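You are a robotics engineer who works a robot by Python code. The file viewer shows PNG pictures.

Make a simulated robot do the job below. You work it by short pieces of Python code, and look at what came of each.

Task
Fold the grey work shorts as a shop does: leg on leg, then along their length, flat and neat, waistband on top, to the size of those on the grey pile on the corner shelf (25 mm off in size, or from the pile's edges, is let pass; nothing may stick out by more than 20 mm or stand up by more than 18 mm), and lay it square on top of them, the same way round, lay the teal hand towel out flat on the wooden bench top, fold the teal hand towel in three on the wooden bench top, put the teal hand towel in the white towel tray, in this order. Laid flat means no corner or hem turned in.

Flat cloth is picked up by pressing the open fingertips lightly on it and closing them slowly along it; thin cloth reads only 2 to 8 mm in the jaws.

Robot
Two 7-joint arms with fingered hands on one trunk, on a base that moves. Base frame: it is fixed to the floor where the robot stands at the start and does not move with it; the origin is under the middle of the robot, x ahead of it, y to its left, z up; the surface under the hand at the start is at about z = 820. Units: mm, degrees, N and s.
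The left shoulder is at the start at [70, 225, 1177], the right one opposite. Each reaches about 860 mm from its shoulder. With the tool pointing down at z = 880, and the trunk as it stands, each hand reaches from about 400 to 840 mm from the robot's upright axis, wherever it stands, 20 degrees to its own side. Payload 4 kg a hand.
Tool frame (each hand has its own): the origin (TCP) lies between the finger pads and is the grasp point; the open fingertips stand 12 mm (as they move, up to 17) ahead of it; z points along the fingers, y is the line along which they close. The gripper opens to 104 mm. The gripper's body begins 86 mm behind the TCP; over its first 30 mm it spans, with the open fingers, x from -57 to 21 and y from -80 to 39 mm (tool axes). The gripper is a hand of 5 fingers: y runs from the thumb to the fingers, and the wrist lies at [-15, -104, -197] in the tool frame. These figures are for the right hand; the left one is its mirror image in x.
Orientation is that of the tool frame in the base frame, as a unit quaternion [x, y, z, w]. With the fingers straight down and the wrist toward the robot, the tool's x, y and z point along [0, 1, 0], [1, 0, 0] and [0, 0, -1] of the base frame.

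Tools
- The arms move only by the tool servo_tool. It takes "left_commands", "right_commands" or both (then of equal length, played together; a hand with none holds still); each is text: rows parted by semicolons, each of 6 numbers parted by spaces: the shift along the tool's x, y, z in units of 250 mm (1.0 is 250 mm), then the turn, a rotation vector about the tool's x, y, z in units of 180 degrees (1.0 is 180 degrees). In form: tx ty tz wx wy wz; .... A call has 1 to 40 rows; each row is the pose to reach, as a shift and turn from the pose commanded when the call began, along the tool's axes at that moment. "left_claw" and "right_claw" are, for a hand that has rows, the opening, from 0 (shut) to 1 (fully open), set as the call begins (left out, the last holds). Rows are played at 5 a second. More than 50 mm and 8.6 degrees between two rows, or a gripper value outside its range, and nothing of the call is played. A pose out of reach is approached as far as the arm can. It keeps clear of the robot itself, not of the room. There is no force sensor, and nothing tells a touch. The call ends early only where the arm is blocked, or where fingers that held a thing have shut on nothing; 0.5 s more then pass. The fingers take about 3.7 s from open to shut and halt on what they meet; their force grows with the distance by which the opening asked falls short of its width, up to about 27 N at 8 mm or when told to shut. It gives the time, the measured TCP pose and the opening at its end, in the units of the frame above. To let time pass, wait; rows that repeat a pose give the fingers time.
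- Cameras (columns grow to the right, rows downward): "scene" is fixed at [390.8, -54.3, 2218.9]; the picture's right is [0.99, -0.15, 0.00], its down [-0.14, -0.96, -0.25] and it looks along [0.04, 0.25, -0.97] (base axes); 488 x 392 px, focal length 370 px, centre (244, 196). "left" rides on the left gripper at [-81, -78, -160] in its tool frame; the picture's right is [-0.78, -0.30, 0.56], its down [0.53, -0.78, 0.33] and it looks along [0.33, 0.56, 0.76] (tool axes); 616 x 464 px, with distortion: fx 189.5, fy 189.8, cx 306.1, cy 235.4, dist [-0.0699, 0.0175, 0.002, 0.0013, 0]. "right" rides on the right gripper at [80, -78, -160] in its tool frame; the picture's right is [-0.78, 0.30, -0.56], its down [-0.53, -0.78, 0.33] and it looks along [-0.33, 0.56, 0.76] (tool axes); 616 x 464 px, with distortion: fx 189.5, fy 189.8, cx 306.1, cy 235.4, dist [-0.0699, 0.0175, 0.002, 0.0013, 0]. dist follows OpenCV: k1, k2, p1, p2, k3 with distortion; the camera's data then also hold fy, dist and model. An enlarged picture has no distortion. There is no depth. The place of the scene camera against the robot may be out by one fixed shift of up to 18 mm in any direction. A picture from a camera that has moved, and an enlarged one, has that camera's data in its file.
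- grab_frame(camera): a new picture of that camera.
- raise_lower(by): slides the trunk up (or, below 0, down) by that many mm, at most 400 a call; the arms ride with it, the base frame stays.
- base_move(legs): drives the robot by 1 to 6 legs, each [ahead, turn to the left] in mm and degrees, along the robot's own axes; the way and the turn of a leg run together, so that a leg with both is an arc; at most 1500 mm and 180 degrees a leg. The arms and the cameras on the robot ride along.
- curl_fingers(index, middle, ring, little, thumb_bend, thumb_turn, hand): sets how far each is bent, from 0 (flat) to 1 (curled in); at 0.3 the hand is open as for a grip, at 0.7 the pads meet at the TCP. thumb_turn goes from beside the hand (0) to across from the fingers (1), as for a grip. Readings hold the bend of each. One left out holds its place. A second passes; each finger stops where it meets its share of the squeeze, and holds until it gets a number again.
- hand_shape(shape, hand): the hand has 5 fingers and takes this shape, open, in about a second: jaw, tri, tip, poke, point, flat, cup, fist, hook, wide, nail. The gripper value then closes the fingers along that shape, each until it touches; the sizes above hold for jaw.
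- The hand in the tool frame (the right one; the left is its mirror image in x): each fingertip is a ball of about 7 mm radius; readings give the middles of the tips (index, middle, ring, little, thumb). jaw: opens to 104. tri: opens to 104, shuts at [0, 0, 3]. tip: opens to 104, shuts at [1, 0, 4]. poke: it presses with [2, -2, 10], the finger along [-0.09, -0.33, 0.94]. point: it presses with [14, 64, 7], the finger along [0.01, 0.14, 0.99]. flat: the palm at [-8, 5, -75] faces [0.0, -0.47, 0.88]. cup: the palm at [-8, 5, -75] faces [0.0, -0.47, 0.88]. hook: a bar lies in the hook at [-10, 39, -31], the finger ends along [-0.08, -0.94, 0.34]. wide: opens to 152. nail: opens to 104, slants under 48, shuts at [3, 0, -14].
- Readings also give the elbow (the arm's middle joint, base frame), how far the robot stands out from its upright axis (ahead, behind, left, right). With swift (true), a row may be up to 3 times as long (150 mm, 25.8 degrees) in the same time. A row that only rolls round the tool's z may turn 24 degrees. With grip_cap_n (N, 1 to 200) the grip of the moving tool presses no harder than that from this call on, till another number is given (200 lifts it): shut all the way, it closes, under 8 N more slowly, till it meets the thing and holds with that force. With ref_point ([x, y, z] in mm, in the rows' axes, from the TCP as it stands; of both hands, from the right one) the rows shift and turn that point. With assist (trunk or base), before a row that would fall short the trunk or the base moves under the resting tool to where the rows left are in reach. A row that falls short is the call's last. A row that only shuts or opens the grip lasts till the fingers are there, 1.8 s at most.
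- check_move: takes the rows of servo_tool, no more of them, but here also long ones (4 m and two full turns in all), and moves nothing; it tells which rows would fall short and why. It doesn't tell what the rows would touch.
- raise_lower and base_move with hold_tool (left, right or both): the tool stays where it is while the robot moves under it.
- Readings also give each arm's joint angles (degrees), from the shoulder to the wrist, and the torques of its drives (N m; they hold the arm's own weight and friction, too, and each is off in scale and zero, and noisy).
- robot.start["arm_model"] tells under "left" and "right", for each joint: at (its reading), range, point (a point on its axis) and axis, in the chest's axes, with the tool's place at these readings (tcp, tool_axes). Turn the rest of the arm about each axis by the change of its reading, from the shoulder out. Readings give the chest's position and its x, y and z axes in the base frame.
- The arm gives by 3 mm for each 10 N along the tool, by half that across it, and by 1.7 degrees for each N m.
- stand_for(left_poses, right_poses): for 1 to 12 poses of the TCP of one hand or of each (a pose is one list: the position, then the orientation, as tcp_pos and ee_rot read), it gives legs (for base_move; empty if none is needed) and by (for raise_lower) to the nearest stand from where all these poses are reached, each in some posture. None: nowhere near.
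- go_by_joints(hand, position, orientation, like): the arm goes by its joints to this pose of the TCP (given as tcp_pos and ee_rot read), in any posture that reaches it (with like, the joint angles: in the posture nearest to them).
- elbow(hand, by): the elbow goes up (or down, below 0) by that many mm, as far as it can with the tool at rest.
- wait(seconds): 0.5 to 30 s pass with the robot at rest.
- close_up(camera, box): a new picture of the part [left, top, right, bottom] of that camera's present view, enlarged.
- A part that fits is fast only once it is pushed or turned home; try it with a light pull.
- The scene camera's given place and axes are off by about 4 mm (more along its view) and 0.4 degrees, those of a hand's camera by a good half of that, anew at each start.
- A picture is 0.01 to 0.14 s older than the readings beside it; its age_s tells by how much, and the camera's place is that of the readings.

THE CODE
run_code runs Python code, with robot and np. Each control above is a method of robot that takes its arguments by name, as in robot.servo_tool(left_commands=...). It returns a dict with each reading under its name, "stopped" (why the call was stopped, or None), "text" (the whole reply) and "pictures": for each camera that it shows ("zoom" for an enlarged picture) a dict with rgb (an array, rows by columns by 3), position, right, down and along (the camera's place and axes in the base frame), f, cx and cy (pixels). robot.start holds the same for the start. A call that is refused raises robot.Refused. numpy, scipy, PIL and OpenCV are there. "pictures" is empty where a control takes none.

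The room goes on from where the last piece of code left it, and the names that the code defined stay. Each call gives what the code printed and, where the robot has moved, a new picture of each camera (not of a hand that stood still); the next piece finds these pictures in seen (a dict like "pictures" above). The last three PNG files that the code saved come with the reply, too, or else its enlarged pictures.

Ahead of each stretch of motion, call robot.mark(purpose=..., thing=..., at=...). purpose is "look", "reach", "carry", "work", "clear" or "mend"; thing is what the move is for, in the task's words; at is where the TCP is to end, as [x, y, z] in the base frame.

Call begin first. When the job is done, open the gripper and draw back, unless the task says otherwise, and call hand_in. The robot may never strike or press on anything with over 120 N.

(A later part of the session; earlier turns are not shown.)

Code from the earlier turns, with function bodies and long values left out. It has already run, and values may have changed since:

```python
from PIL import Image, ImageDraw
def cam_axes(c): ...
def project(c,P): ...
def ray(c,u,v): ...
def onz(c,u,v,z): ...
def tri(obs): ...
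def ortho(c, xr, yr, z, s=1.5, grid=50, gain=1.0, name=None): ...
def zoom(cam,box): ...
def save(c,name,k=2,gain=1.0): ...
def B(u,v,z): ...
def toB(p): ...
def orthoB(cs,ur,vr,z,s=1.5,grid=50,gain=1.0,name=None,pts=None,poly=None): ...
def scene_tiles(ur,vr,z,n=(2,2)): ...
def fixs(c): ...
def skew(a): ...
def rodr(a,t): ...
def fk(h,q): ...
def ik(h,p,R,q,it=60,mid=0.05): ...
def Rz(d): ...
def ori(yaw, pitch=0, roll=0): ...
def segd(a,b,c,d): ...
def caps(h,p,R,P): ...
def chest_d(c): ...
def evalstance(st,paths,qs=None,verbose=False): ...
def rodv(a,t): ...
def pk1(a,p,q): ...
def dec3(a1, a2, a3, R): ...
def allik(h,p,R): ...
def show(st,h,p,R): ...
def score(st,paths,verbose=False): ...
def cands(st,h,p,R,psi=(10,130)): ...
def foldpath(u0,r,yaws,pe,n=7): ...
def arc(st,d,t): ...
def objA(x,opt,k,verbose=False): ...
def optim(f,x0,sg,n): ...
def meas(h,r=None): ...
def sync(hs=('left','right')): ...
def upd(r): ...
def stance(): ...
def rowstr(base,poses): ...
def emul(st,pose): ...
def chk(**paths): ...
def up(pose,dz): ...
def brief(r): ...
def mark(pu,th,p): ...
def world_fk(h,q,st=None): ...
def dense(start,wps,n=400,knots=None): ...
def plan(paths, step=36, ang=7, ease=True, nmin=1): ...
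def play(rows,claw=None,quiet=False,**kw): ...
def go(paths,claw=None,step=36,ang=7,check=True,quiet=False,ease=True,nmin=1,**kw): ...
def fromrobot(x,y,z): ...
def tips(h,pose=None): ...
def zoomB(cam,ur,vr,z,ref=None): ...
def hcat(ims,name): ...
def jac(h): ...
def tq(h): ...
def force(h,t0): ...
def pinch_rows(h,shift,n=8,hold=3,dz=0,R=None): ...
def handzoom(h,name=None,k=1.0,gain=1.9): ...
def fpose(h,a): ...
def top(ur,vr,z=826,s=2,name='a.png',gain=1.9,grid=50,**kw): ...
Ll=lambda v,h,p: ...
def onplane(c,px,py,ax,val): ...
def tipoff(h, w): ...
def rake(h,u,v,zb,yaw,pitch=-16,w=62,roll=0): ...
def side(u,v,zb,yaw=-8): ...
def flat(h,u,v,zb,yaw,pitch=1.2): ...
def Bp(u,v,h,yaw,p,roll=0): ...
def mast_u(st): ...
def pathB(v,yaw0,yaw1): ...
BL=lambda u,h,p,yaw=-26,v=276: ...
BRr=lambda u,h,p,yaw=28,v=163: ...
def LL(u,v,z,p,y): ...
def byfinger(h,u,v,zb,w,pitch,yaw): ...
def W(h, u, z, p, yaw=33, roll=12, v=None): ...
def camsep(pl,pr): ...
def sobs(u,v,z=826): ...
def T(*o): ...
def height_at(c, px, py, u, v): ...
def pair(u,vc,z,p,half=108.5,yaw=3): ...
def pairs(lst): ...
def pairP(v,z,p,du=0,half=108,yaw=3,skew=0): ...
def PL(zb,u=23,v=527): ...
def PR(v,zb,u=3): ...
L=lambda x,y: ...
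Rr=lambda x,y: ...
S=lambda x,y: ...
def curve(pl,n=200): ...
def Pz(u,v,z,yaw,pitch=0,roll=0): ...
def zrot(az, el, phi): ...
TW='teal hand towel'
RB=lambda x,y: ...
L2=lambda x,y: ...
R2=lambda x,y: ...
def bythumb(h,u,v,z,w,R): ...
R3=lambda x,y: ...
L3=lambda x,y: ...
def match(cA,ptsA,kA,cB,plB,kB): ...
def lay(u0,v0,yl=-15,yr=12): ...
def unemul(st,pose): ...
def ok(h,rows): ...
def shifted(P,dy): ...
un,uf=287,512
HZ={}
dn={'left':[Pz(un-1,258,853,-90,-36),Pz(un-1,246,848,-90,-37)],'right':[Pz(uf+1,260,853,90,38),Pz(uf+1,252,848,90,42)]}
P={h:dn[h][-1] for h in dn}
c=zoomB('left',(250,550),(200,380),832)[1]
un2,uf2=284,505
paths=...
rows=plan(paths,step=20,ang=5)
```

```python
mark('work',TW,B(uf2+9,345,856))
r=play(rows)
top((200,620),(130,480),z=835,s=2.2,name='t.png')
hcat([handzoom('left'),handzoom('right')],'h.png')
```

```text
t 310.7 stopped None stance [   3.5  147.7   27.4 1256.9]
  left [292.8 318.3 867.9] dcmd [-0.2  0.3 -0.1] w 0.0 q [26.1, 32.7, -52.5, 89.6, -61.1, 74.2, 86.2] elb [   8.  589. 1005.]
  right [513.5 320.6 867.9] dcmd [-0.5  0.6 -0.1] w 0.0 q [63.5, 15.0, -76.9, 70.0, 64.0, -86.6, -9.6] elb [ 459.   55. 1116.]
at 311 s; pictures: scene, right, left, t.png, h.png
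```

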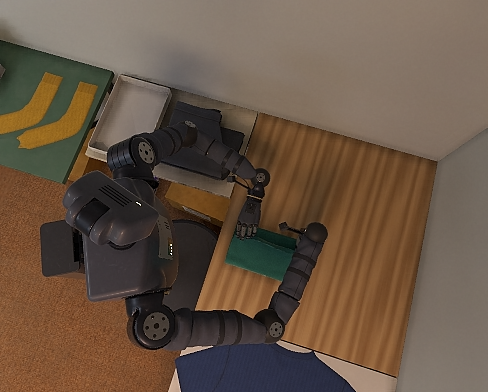

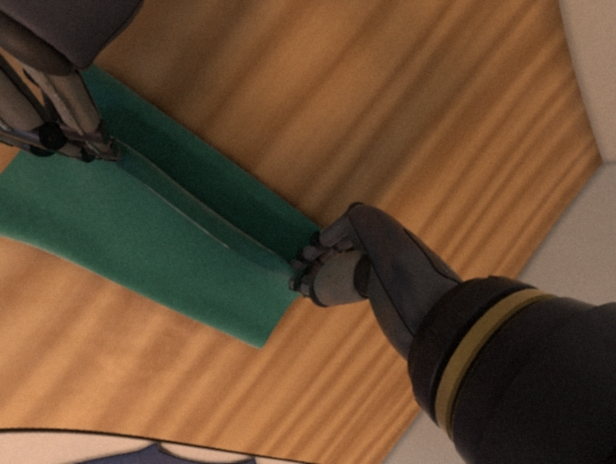

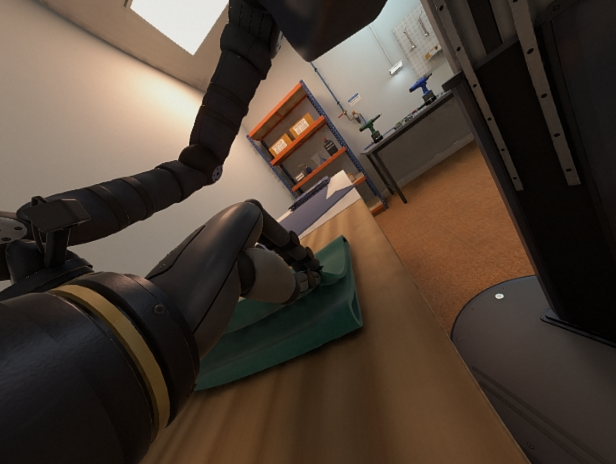

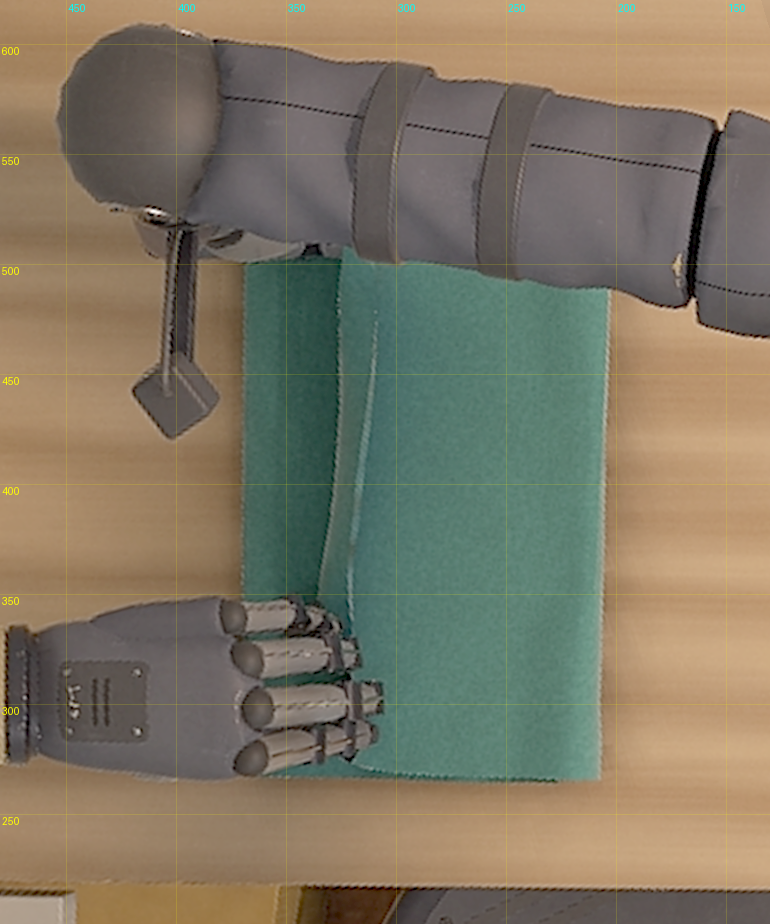

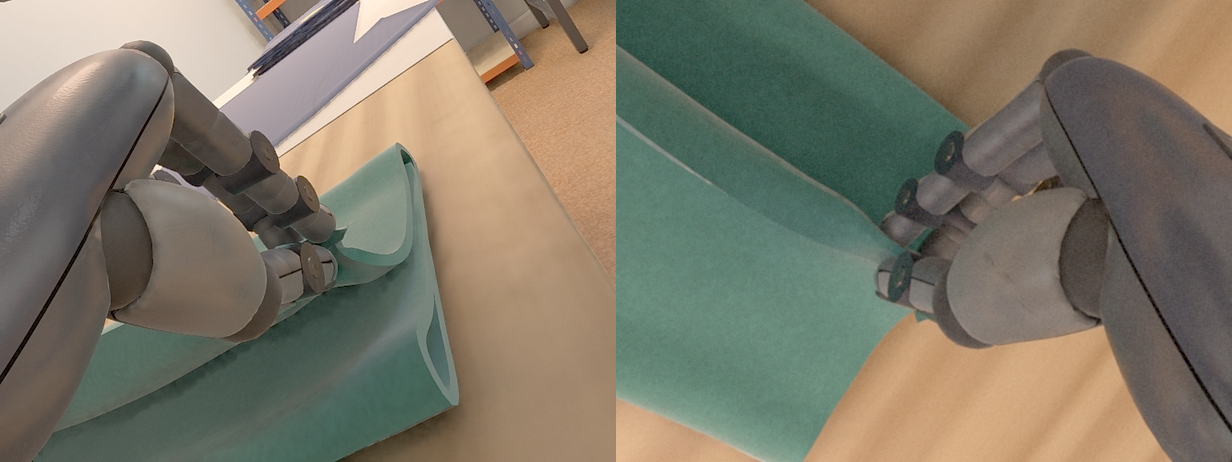

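```python
dn={'left':[Pz(un2+9,332,860,-90,41),Pz(un2+9,343,856,-90,42)],'right':[Pz(uf2+9,335,860,90,-38),Pz(uf2+9,347,856,90,-38)]}
r=go(dn,step=9)
top((200,620),(150,450),z=835,s=2,name='t0.png')
P={h:dn[h][-1] for h in dn}
r=play({'left':[shifted(P['left'],10*k/4) for k in (1,2,3,4,4,4)],'right':[shifted(P['right'],-10*k/4) for k in (1,2,3,4,4,4)]},claw={'left':26/104,'right':26/104})
top((200,620),(150,450),z=835,s=2,name='t1.png')
hcat([Image.open('t0.png'),Image.open('t1.png')],'t.png')
hcat([handzoom('left'),handzoom('right')],'h.png')
```

```text
t 311.9 stopped None stance [   3.5  147.8   27.4 1256.9]
  left [292.6 343.4 855.8] dcmd [-0.4  0.4 -0.2] w 0.0 q [26.1, 32.9, -51.2, 83.8, -58.1, 78.4, 81.2] elb [   7.  590. 1006.]
  right [513.5 347.  855.9] dcmd [-0.5  0.  -0.1] w 0.0 q [63.7, 8.9, -77.4, 61.3, 63.1, -85.2, -11.6] elb [ 448.   88. 1115.]
t 313.3 stopped None stance [   3.4  147.7   27.4 1256.2]
  left [292.3 336.1 862.3] dcmd [-0.7  0.6 -0.4] w 27.0 q [26.1, 33.1, -51.4, 85.9, -58.4, 77.2, 82.7] elb [   6.  591. 1006.]
  right [513.5 339.5 862.3] dcmd [-0.5  0.4  0.1] w 27.7 q [64.8, 10.9, -78.8, 64.2, 64.8, -85.4, -10.3] elb [ 453.   79. 1120.]
at 313 s; pictures: scene, right, left, t1.png, t.png, h.png
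```

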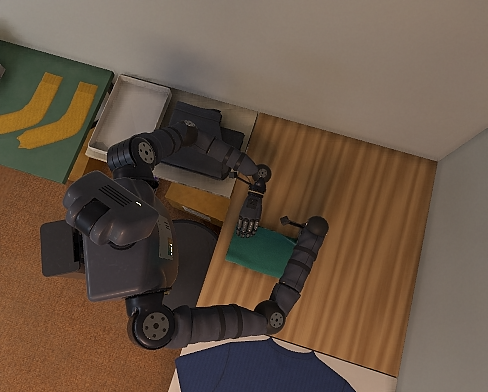

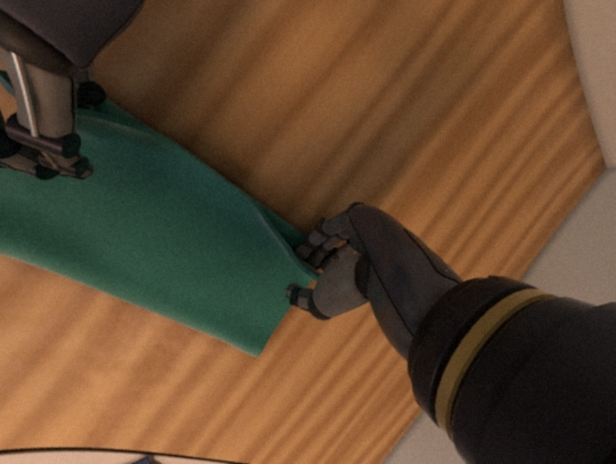

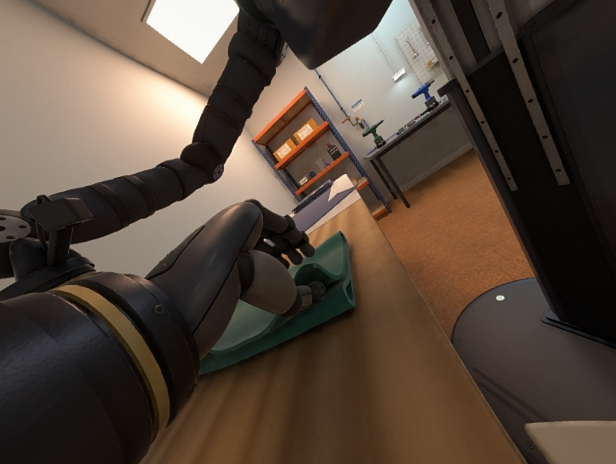

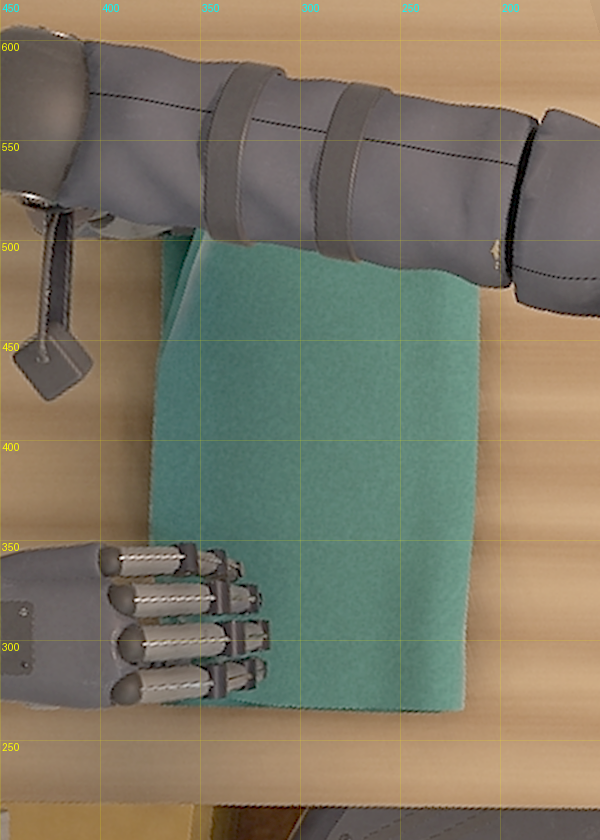

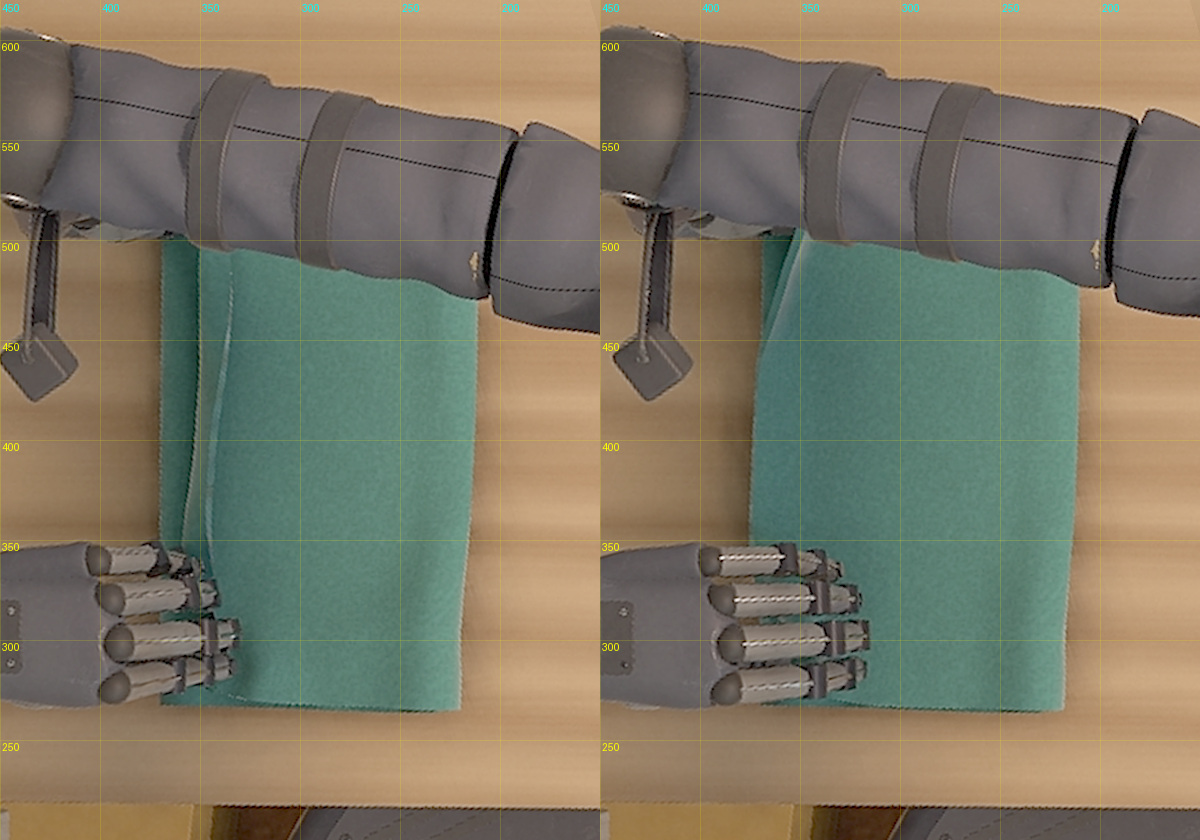

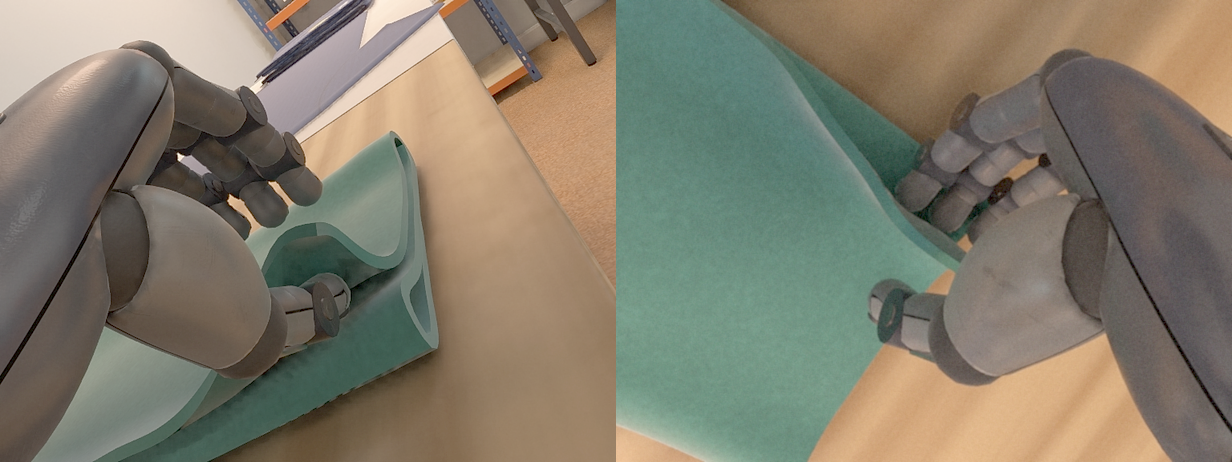

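```python
mark('clear',TW,B(uf2+9,420,870))
outp={'left':[Pz(un2+9,360,860,-90,41),Pz(un2+9,385,851,-90,38),Pz(un2+9,412,856,-90,38),Pz(un2+10,428,885,-85,42)],
      'right':[Pz(uf2+9,362,858,90,-32),Pz(uf2+9,385,851,90,-22),Pz(uf2+9,410,855,90,-14),Pz(uf2+10,420,882,85,-8)]}
r=go(outp,step=14,ang=5)
top((200,620),(150,450),z=835,s=2.2,name='t.png')
c=zoomB('left',(250,550),(200,390),832)[1];save(c,'l.png',1.5,1.9)
c=zoomB('right',(250,560),(200,390),832)[1];save(c,'r.png',1.5,1.9)
```

```text
t 315.8 stopped None stance [   3.4  147.7   27.4 1256.2]
  left [293.7 428.3 884.3] dcmd [-0.3  0.3 -0.7] w 27.0 q [27.9, 40.5, -46.3, 81.5, -51.4, 83.2, 80.0] elb [ -12.  622. 1033.]
  right [514.9 420.6 882.2] dcmd [-0.1  0.6  0.2] w 27.7 q [58.3, 16.4, -68.9, 74.9, 60.8, -62.7, -6.1] elb [ 450.   41. 1093.]
at 316 s; pictures: scene, right, left, t.png, l.png, r.png
```

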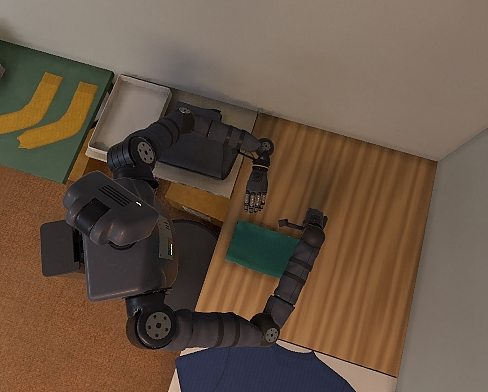

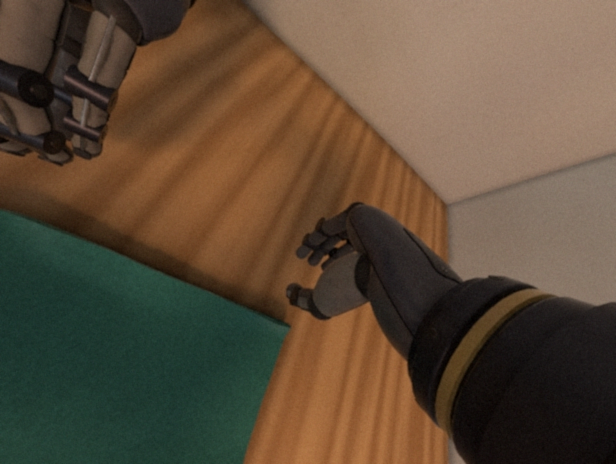

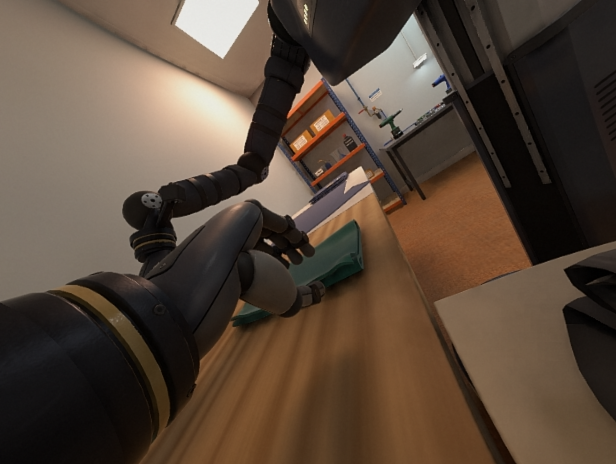

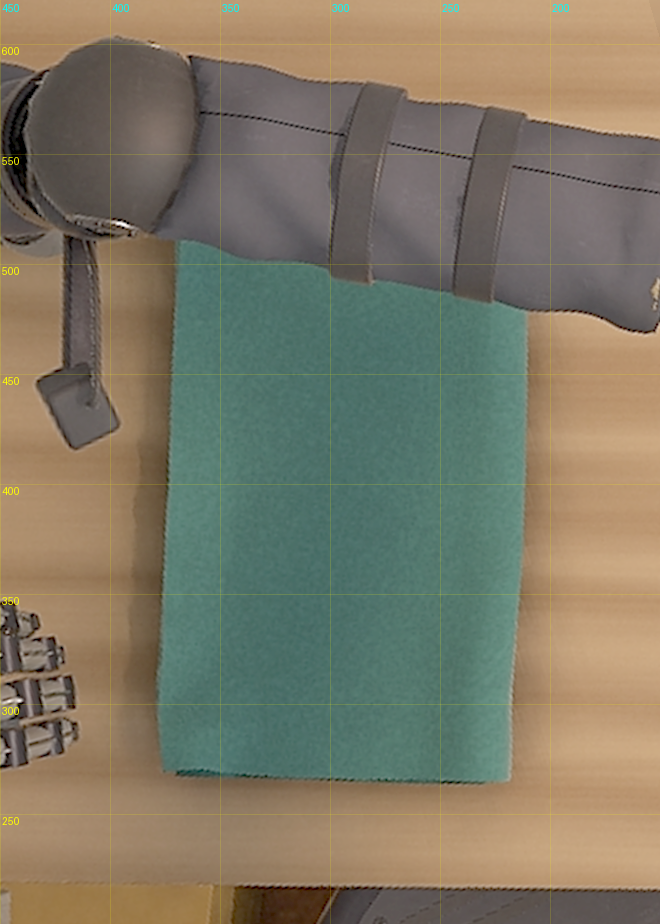

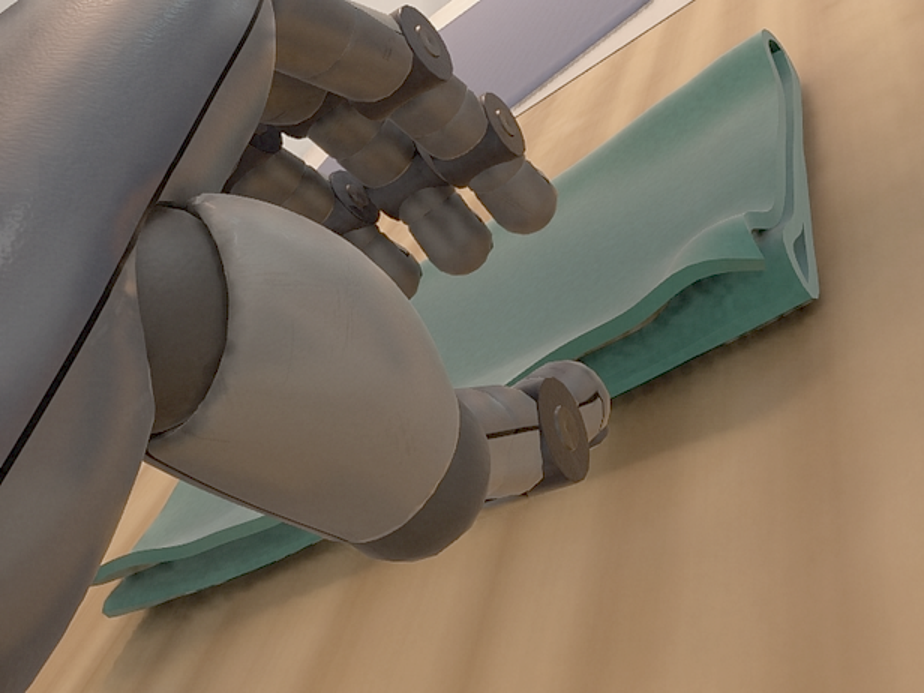

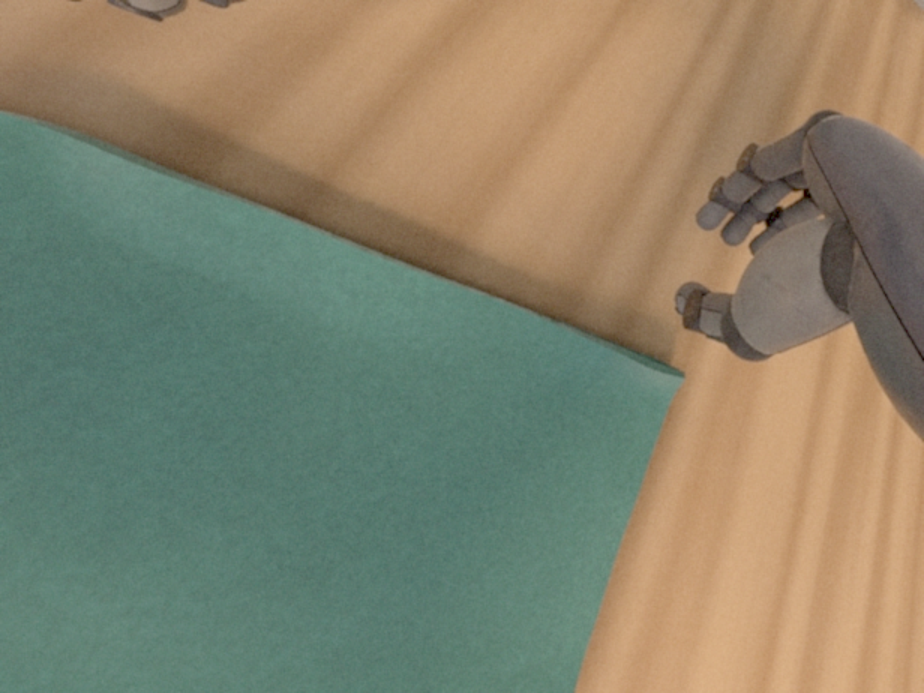

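```python
gL=Pz(279,291,837.2,0,10);gR=Pz(528,294,837.7,0,-9)
carry={'left':[Pz(279,291,868,0,10),gL,Pz(303,291,840,0,22),Pz(420,290,1010,0,15)],'right':[Pz(528,294,868,0,-9),gR,Pz(504,294,840,0,-22),Pz(590,290,1010,0,-10)]}
score(stance(),carry,True)
tray={'left':[Pz(-272,570,1010,90,15),Pz(-272,550,850,90,28)],'right':[Pz(-272,740,1010,90,-10),Pz(-272,755,850,90,-10)]}
for st in [(3,148,117,1256),(3,148,125,1256),(-60,148,112,1256),(-100,148,110,1256)]: print(st,round(score(st,tray)))
score((3,148,120,1256),tray,True)
for y1,p1,y2,p2 in [(-45,45,-10,40),(-45,52,-10,50),(-45,58,-5,58),(-45,62,0,65),(-50,65,0,72),(-50,70,5,78)]:
    pl=[Pz(300,410,915,y1,p1),Pz(300,370,935,y2,p2),Pz(288,320,910,4,p2*0.55),carry['left'][0]]
    rows=plan({'left':pl},step=36,ang=8)['left']
    print(y1,p1,y2,p2,len(rows),ok('left',rows+carry['left'][1:]))
```

```text
0 left 10 30 [ 11.  30. -71. 134. -15. -77.  50.]
0 right 37 96 [  77.   28. -105.   98.   47.  -78.  108.]
  arms 143
1 left 15 42 [ 22.  33. -84. 129. -17. -75.  64.]
1 right 39 96 [  74.   27. -106.   95.   44.  -76.  109.]
  arms 143
2 left 19 48 [ 27.  34. -94. 125. -32. -70.  77.]
2 right 43 96 [  75.   28. -104.   92.   59.  -72.  101.]
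  arms 137
3 left 18 12 [ 19.  -2. -45. 126.  -6. -92.  19.]
3 right 36 102 [  97.   32. -105.   95.   67.  -79.   95.]
  arms 84
(3, 148, 117, 1256) 18
(3, 148, 125, 1256) 25
(-60, 148, 112, 1256) 13
(-100, 148, 110, 1256) 12
0 left 20 12 [ 20.   4. -25. 124.  13. -87.   4.]
0 right 36 102 [  94.   13. -103.   70.   70.  -79.   91.]
  arms 84
1 left 33 12 [ -5.  12. -25. 111.  12. -37.  -4.]
1 right 31 84 [ 70.   8. -90.  54.  48. -72.  85.]
  arms 132
-45 45 -10 40 16 (True, 'every row is in reach')
-45 52 -10 50 17 (True, 'every row is in reach')
-45 58 -5 58 18 (True, 'every row is in reach')
-45 62 0 65 20 (True, 'every row is in reach')
-50 65 0 72 21 (True, 'every row is in reach')
-50 70 5 78 23 (True, 'every row is in reach')
at 316 s; pictures: scene
```

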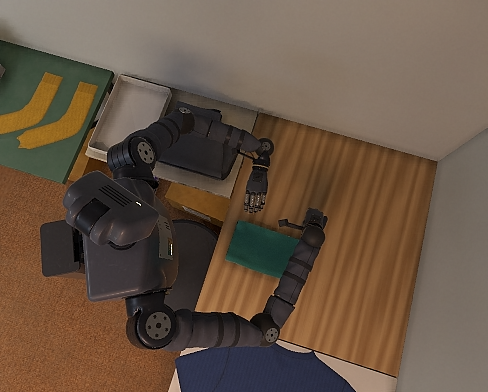

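```python
paths={'left':[Pz(300,410,915,-45,45),Pz(300,370,935,-10,40),Pz(288,320,910,2,22),Pz(279,291,866,0,10)],
       'right':[Pz(530,390,900,60,-6),Pz(540,350,905,35,-6),Pz(535,315,895,12,-8),Pz(528,294,866,0,-9)]}
mark('reach',TW,gL[0])
r=go(paths,claw={'left':60/104,'right':60/104},step=34,ang=7.5)
for h in ('left','right'):
    c=zoom(h,[215,150,430,360] if h=='left' else [186,150,401,360]);HZ[h]=c
hcat([orthoB(HZ['left'],(220,350),(200,390),830,s=3,grid=10,gain=1.9),orthoB(HZ['right'],(450,580),(200,390),834,s=3,grid=10,gain=1.9)],'h.png')
save(HZ['left'],'l.png',1.5,1.9)
```

```text
t 319.7 stopped None stance [   3.5  147.6   27.4 1256.7]
  left [278.3 290.9 865.2] dcmd [-0.7 -0.1 -0.8] w 59.3 q [15.9, 30.9, -76.1, 133.5, -15.0, -78.3, 55.0] elb [-33. 554. 976.]
  right [527.9 294.  865.7] dcmd [-0.1 -0.  -0.3] w 58.5 q [44.5, 25.2, -62.4, 97.8, 22.2, -95.6, 83.4] elb [ 423.  -29. 1045.]
at 320 s; pictures: scene, right, left, h.png, l.png
```

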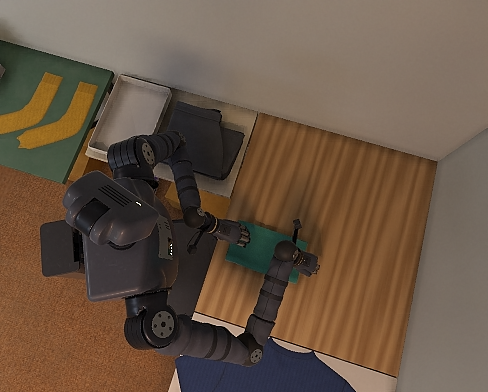

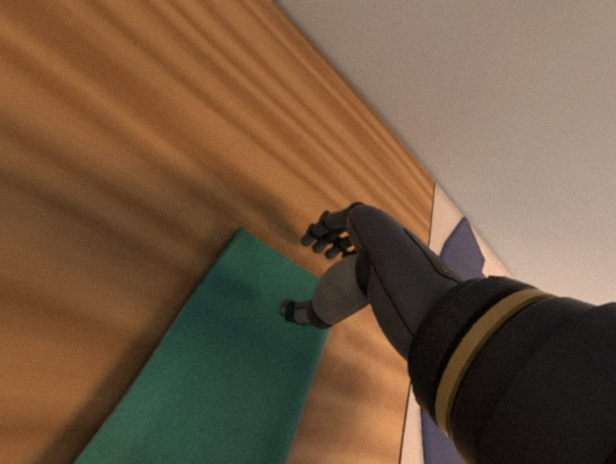

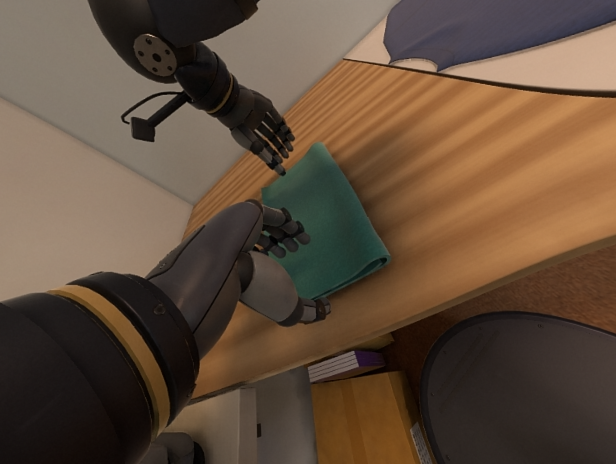

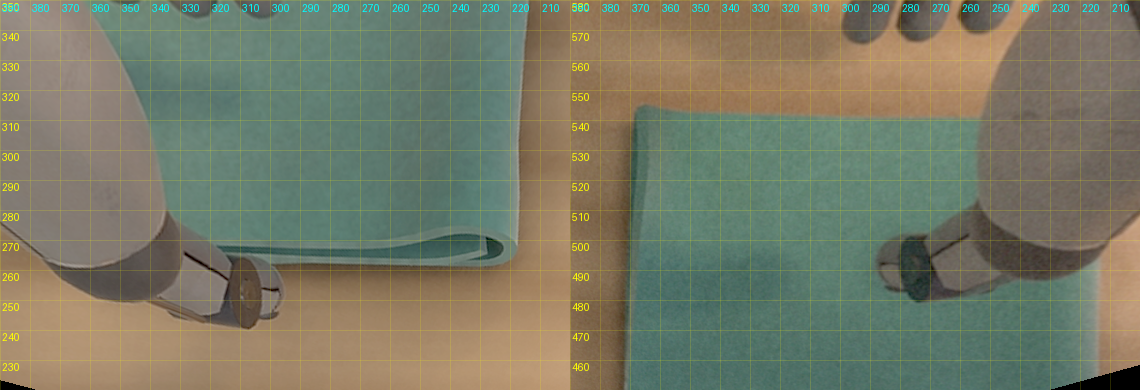

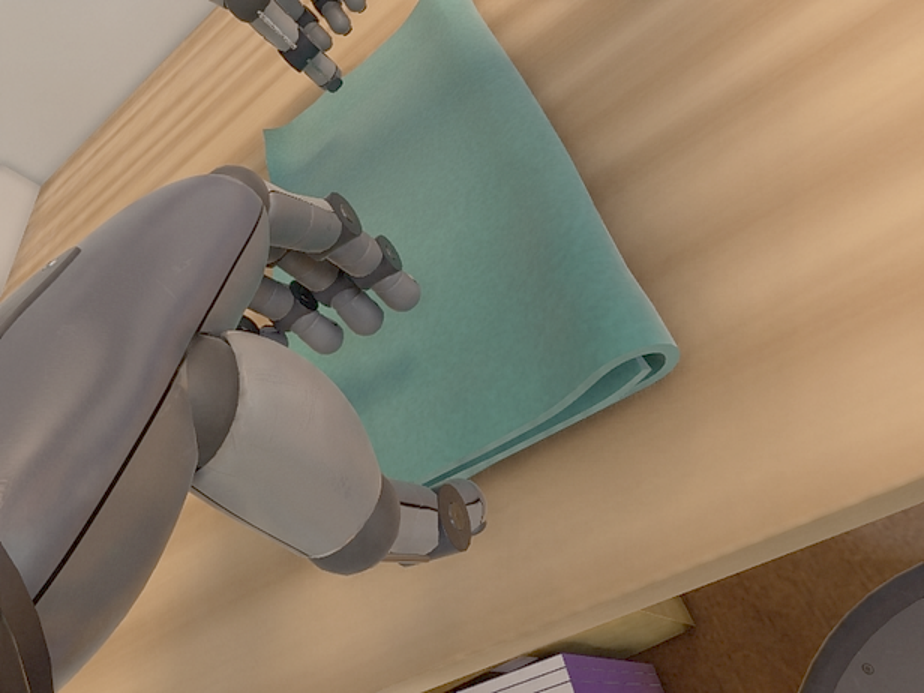

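```python
r=upd(robot.elbow(hand='left',by=70));brief(r)
def pinpose(h,w,pu,pv,zp,dzz,pmax):
    d=w+14.5
    pt=min(pmax,np.degrees(np.arcsin(dzz/d)))
    if h=='left':
        R=ori(0,pt+1*0);return (B(pu,pv,zp)-R@np.array([0,w/2+7,3.9]),R)
    R=ori(0,-pt);return (B(pu,pv,zp)-R@np.array([0,-(w/2+7.5),2.8]),R)
A=dict(left=(315,291,838.3,11.6,20),right=(491,294,838.6,9.8,18))
g={h:pinpose(h,59,*A[h]) for h in A};print({h:toB(g[h][0]) for h in g})
r=go({h:[g[h]] for h in g},step=15)
print(tips('left'),tips('right'))
```

```text
t 320.9 stopped None stance [   4.2  147.7   27.4 1256. ]
  left [279.2 291.4 865.2] dcmd [ 0.2  0.4 -0.8] w 59.3 q [43.0, 31.3, -102.2, 133.7, -10.2, -83.7, 79.3] elb [  65.  608. 1039.]
  right [527.6 294.1 865.3] dcmd [-0.4  0.1 -0.7] w 58.5 q [44.6, 25.3, -62.4, 98.0, 22.2, -95.7, 83.4] elb [ 423.  -29. 1044.]
{'left': array([278.34192981, 291.        , 836.39057863]), 'right': array([528.04296958, 294.        , 836.44166617])}
t 322.2 stopped None stance [   2.8  147.5   27.4 1257.2]
  left [277.5 290.5 837.8] dcmd [-0.8 -0.5  1.4] w 59.7 q [41.5, 31.3, -103.5, 129.3, -11.5, -79.6, 80.8] elb [  59.  605. 1036.]
  right [526.9 294.8 837.2] dcmd [-1.2  0.8  0.8] w 58.5 q [42.3, 24.6, -64.0, 95.0, 19.0, -91.7, 84.2] elb [ 414.  -29. 1036.]
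[[315.31472818 285.05672328 839.62592061]
 [313.59265023 300.65718508 840.09500393]
 [313.92728107 318.87074619 842.90110692]
 [313.56783485 333.4308705  855.94003243]
 [240.85356409 290.4259899  828.98608888]] [[563.04743235 301.28073783 828.75027543]
 [562.83474624 284.27715698 829.84709019]
 [563.23748669 267.97042557 832.47545678]
 [568.57546919 251.75073626 842.99912637]
 [488.6625449  294.81250088 838.98552968]]
at 322 s; pictures: scene, right, left
```

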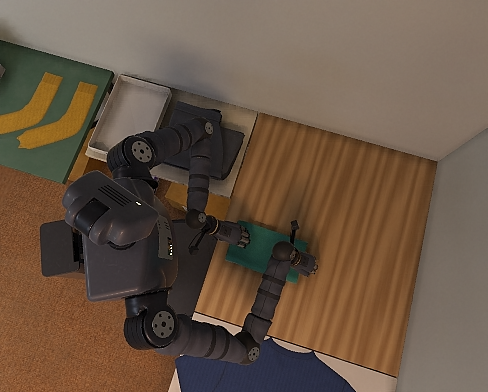

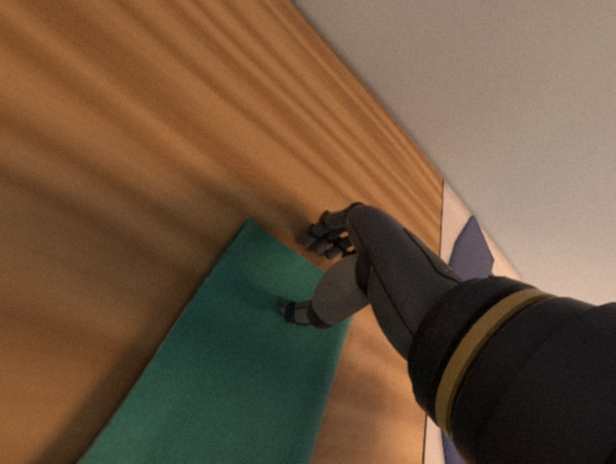

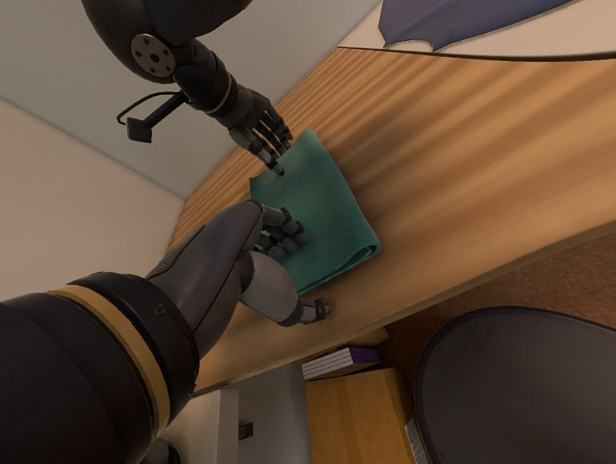

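```python
ws=[max(9,59-5.7*k) for k in range(1,13)]
rows={h:[pinpose(h,w,*A[h]) for w in ws] for h in A}
r=play(rows,claw={'left':0,'right':0},grip_cap_n=22)
print(tips('left'),tips('right'))
hcat([handzoom('left'),handzoom('right')],'h.png')
c=zoomB('left',(470,560),(230,360),850)[1];save(c,'l.png',1.4,1.9)
top((200,620),(150,450),z=835,s=2.2,name='t.png')
```

```text
t 325.6 stopped None stance [   2.9  147.2   27.4 1256.3]
  left [303.1 290.8 841.2] dcmd [ 0.2 -0.2  3.2] w 0.0 q [39.8, 31.7, -105.7, 125.9, -26.6, -75.6, 85.6] elb [  51.  603. 1029.]
  right [502.9 293.9 838.1] dcmd [-0.4 -0.1  0.5] w 0.0 q [41.9, 23.9, -60.0, 94.1, 28.5, -94.3, 81.1] elb [ 413.  -26. 1033.]
[[309.43347443 282.91606241 838.65023892]
 [307.96925789 305.01673728 836.66876461]
 [303.423819   318.33611301 840.7176182 ]
 [300.31247244 332.9658936  853.06383391]
 [292.32607879 291.85242031 832.78010077]] [[506.32702759 301.19102551 832.46951438]
 [505.5232695  282.68795297 833.76577037]
 [504.3932212  264.98209883 836.6425255 ]
 [508.42357306 250.46970757 848.88208283]
 [487.58039477 293.85540827 838.80374501]]
at 326 s; pictures: scene, right, left, h.png, l.png, t.png
```

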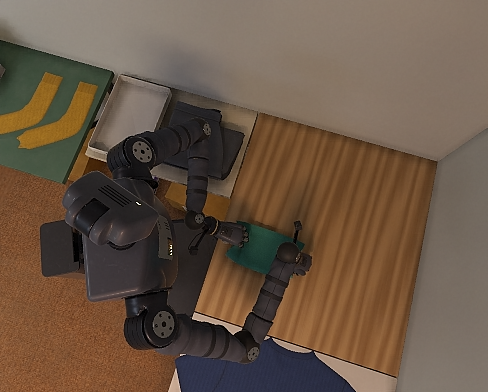

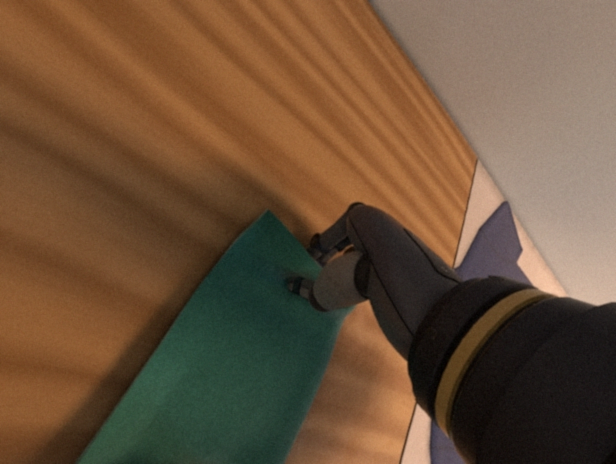

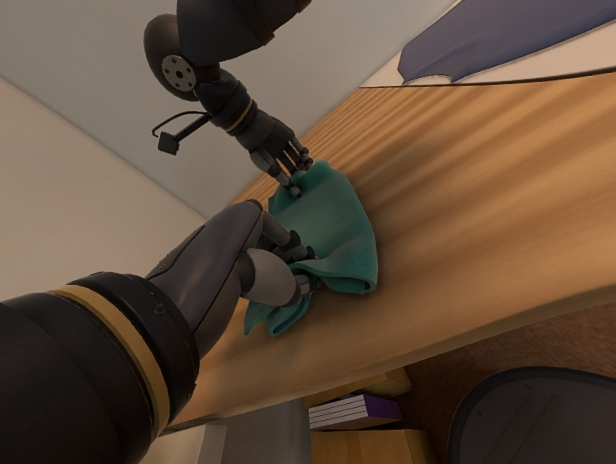

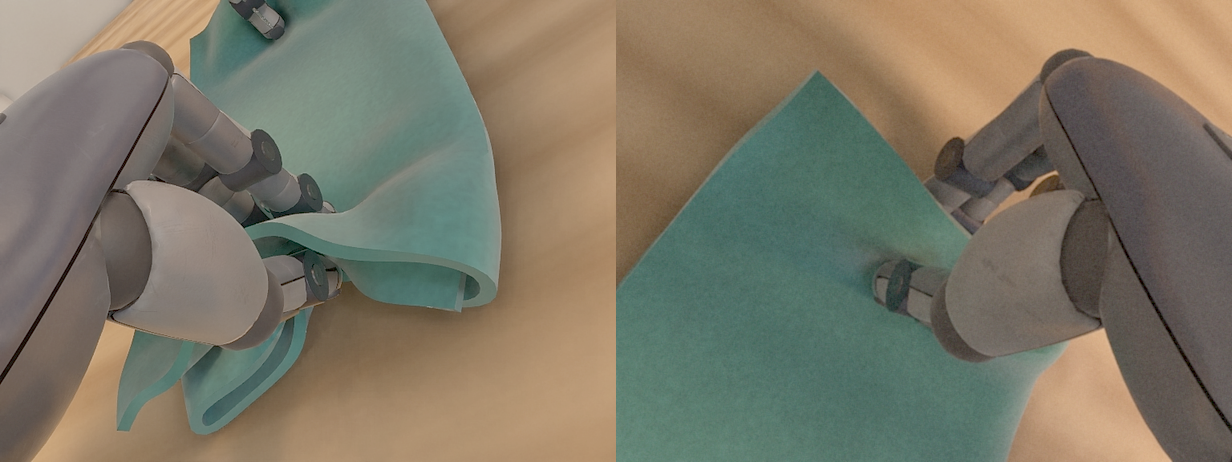

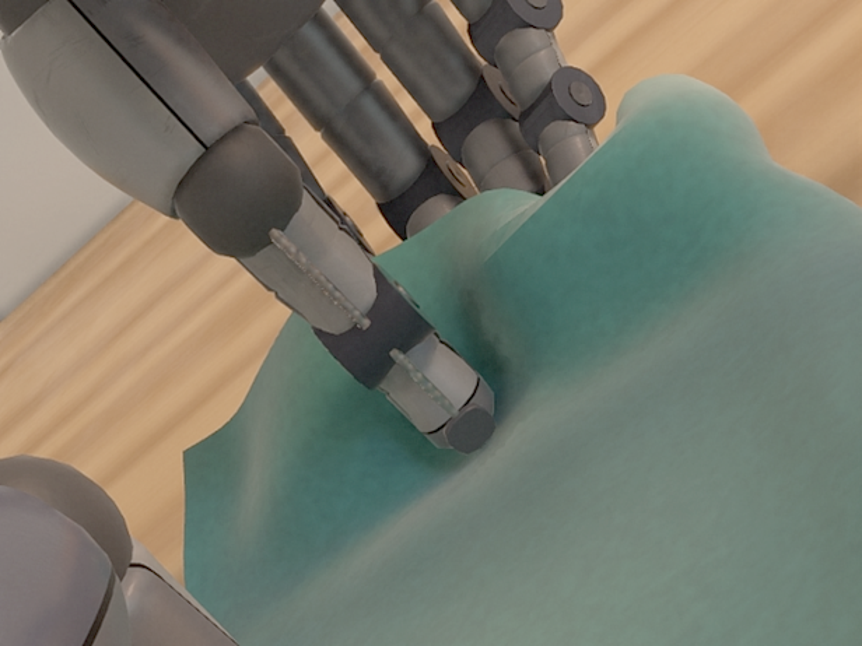

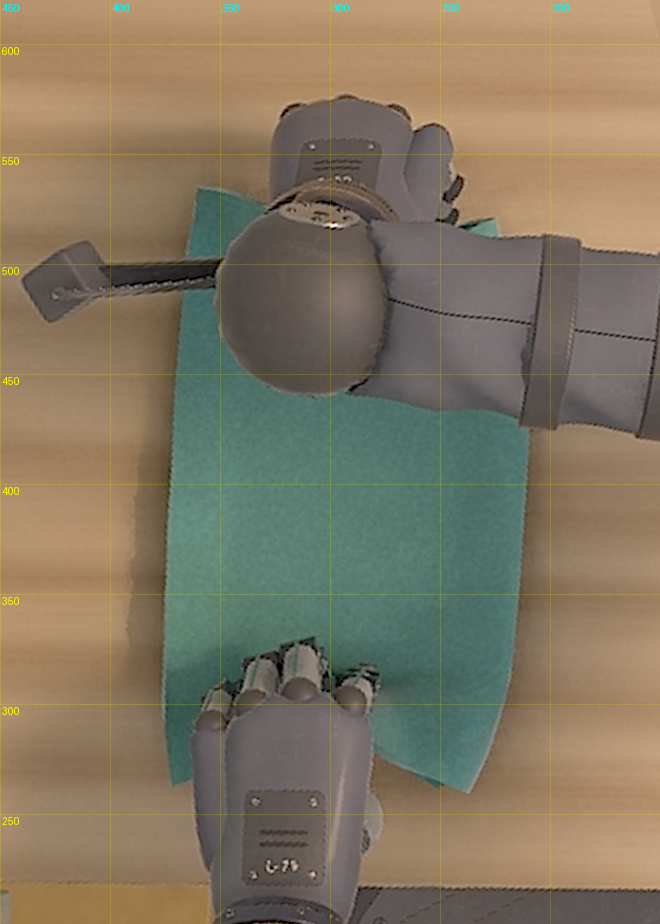

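```python
mark('carry',TW,B(-272,550,850))
r=go({'left':[Pz(312,291,862,0,20),Pz(325,291,895,0,20)],'right':[Pz(502,294,860,0,-18),Pz(505,294,895,0,-16)]},step=12)
hcat([handzoom('left'),handzoom('right')],'h.png')
c=zoomB('left',(260,560),(200,380),860)[1];save(c,'l.png',1.5,1.9)
c=zoomB('right',(280,560),(200,380),860)[1];save(c,'r.png',1.5,1.9)
```

```text
t 327.6 stopped None stance [   3.5  147.6   27.4 1256.6]
  left [324.6 291.3 895. ] dcmd [-0.4  0.3 -0. ] w 0.0 q [44.9, 30.1, -100.6, 131.8, -16.7, -80.6, 80.2] elb [  76.  606. 1045.]
  right [505.5 294.2 894.1] dcmd [ 0.5  0.2 -0.9] w 0.0 q [46.0, 24.8, -58.7, 100.4, 30.6, -101.6, 82.3] elb [ 427.  -25. 1051.]
at 328 s; pictures: scene, right, left, h.png, l.png, r.png
```

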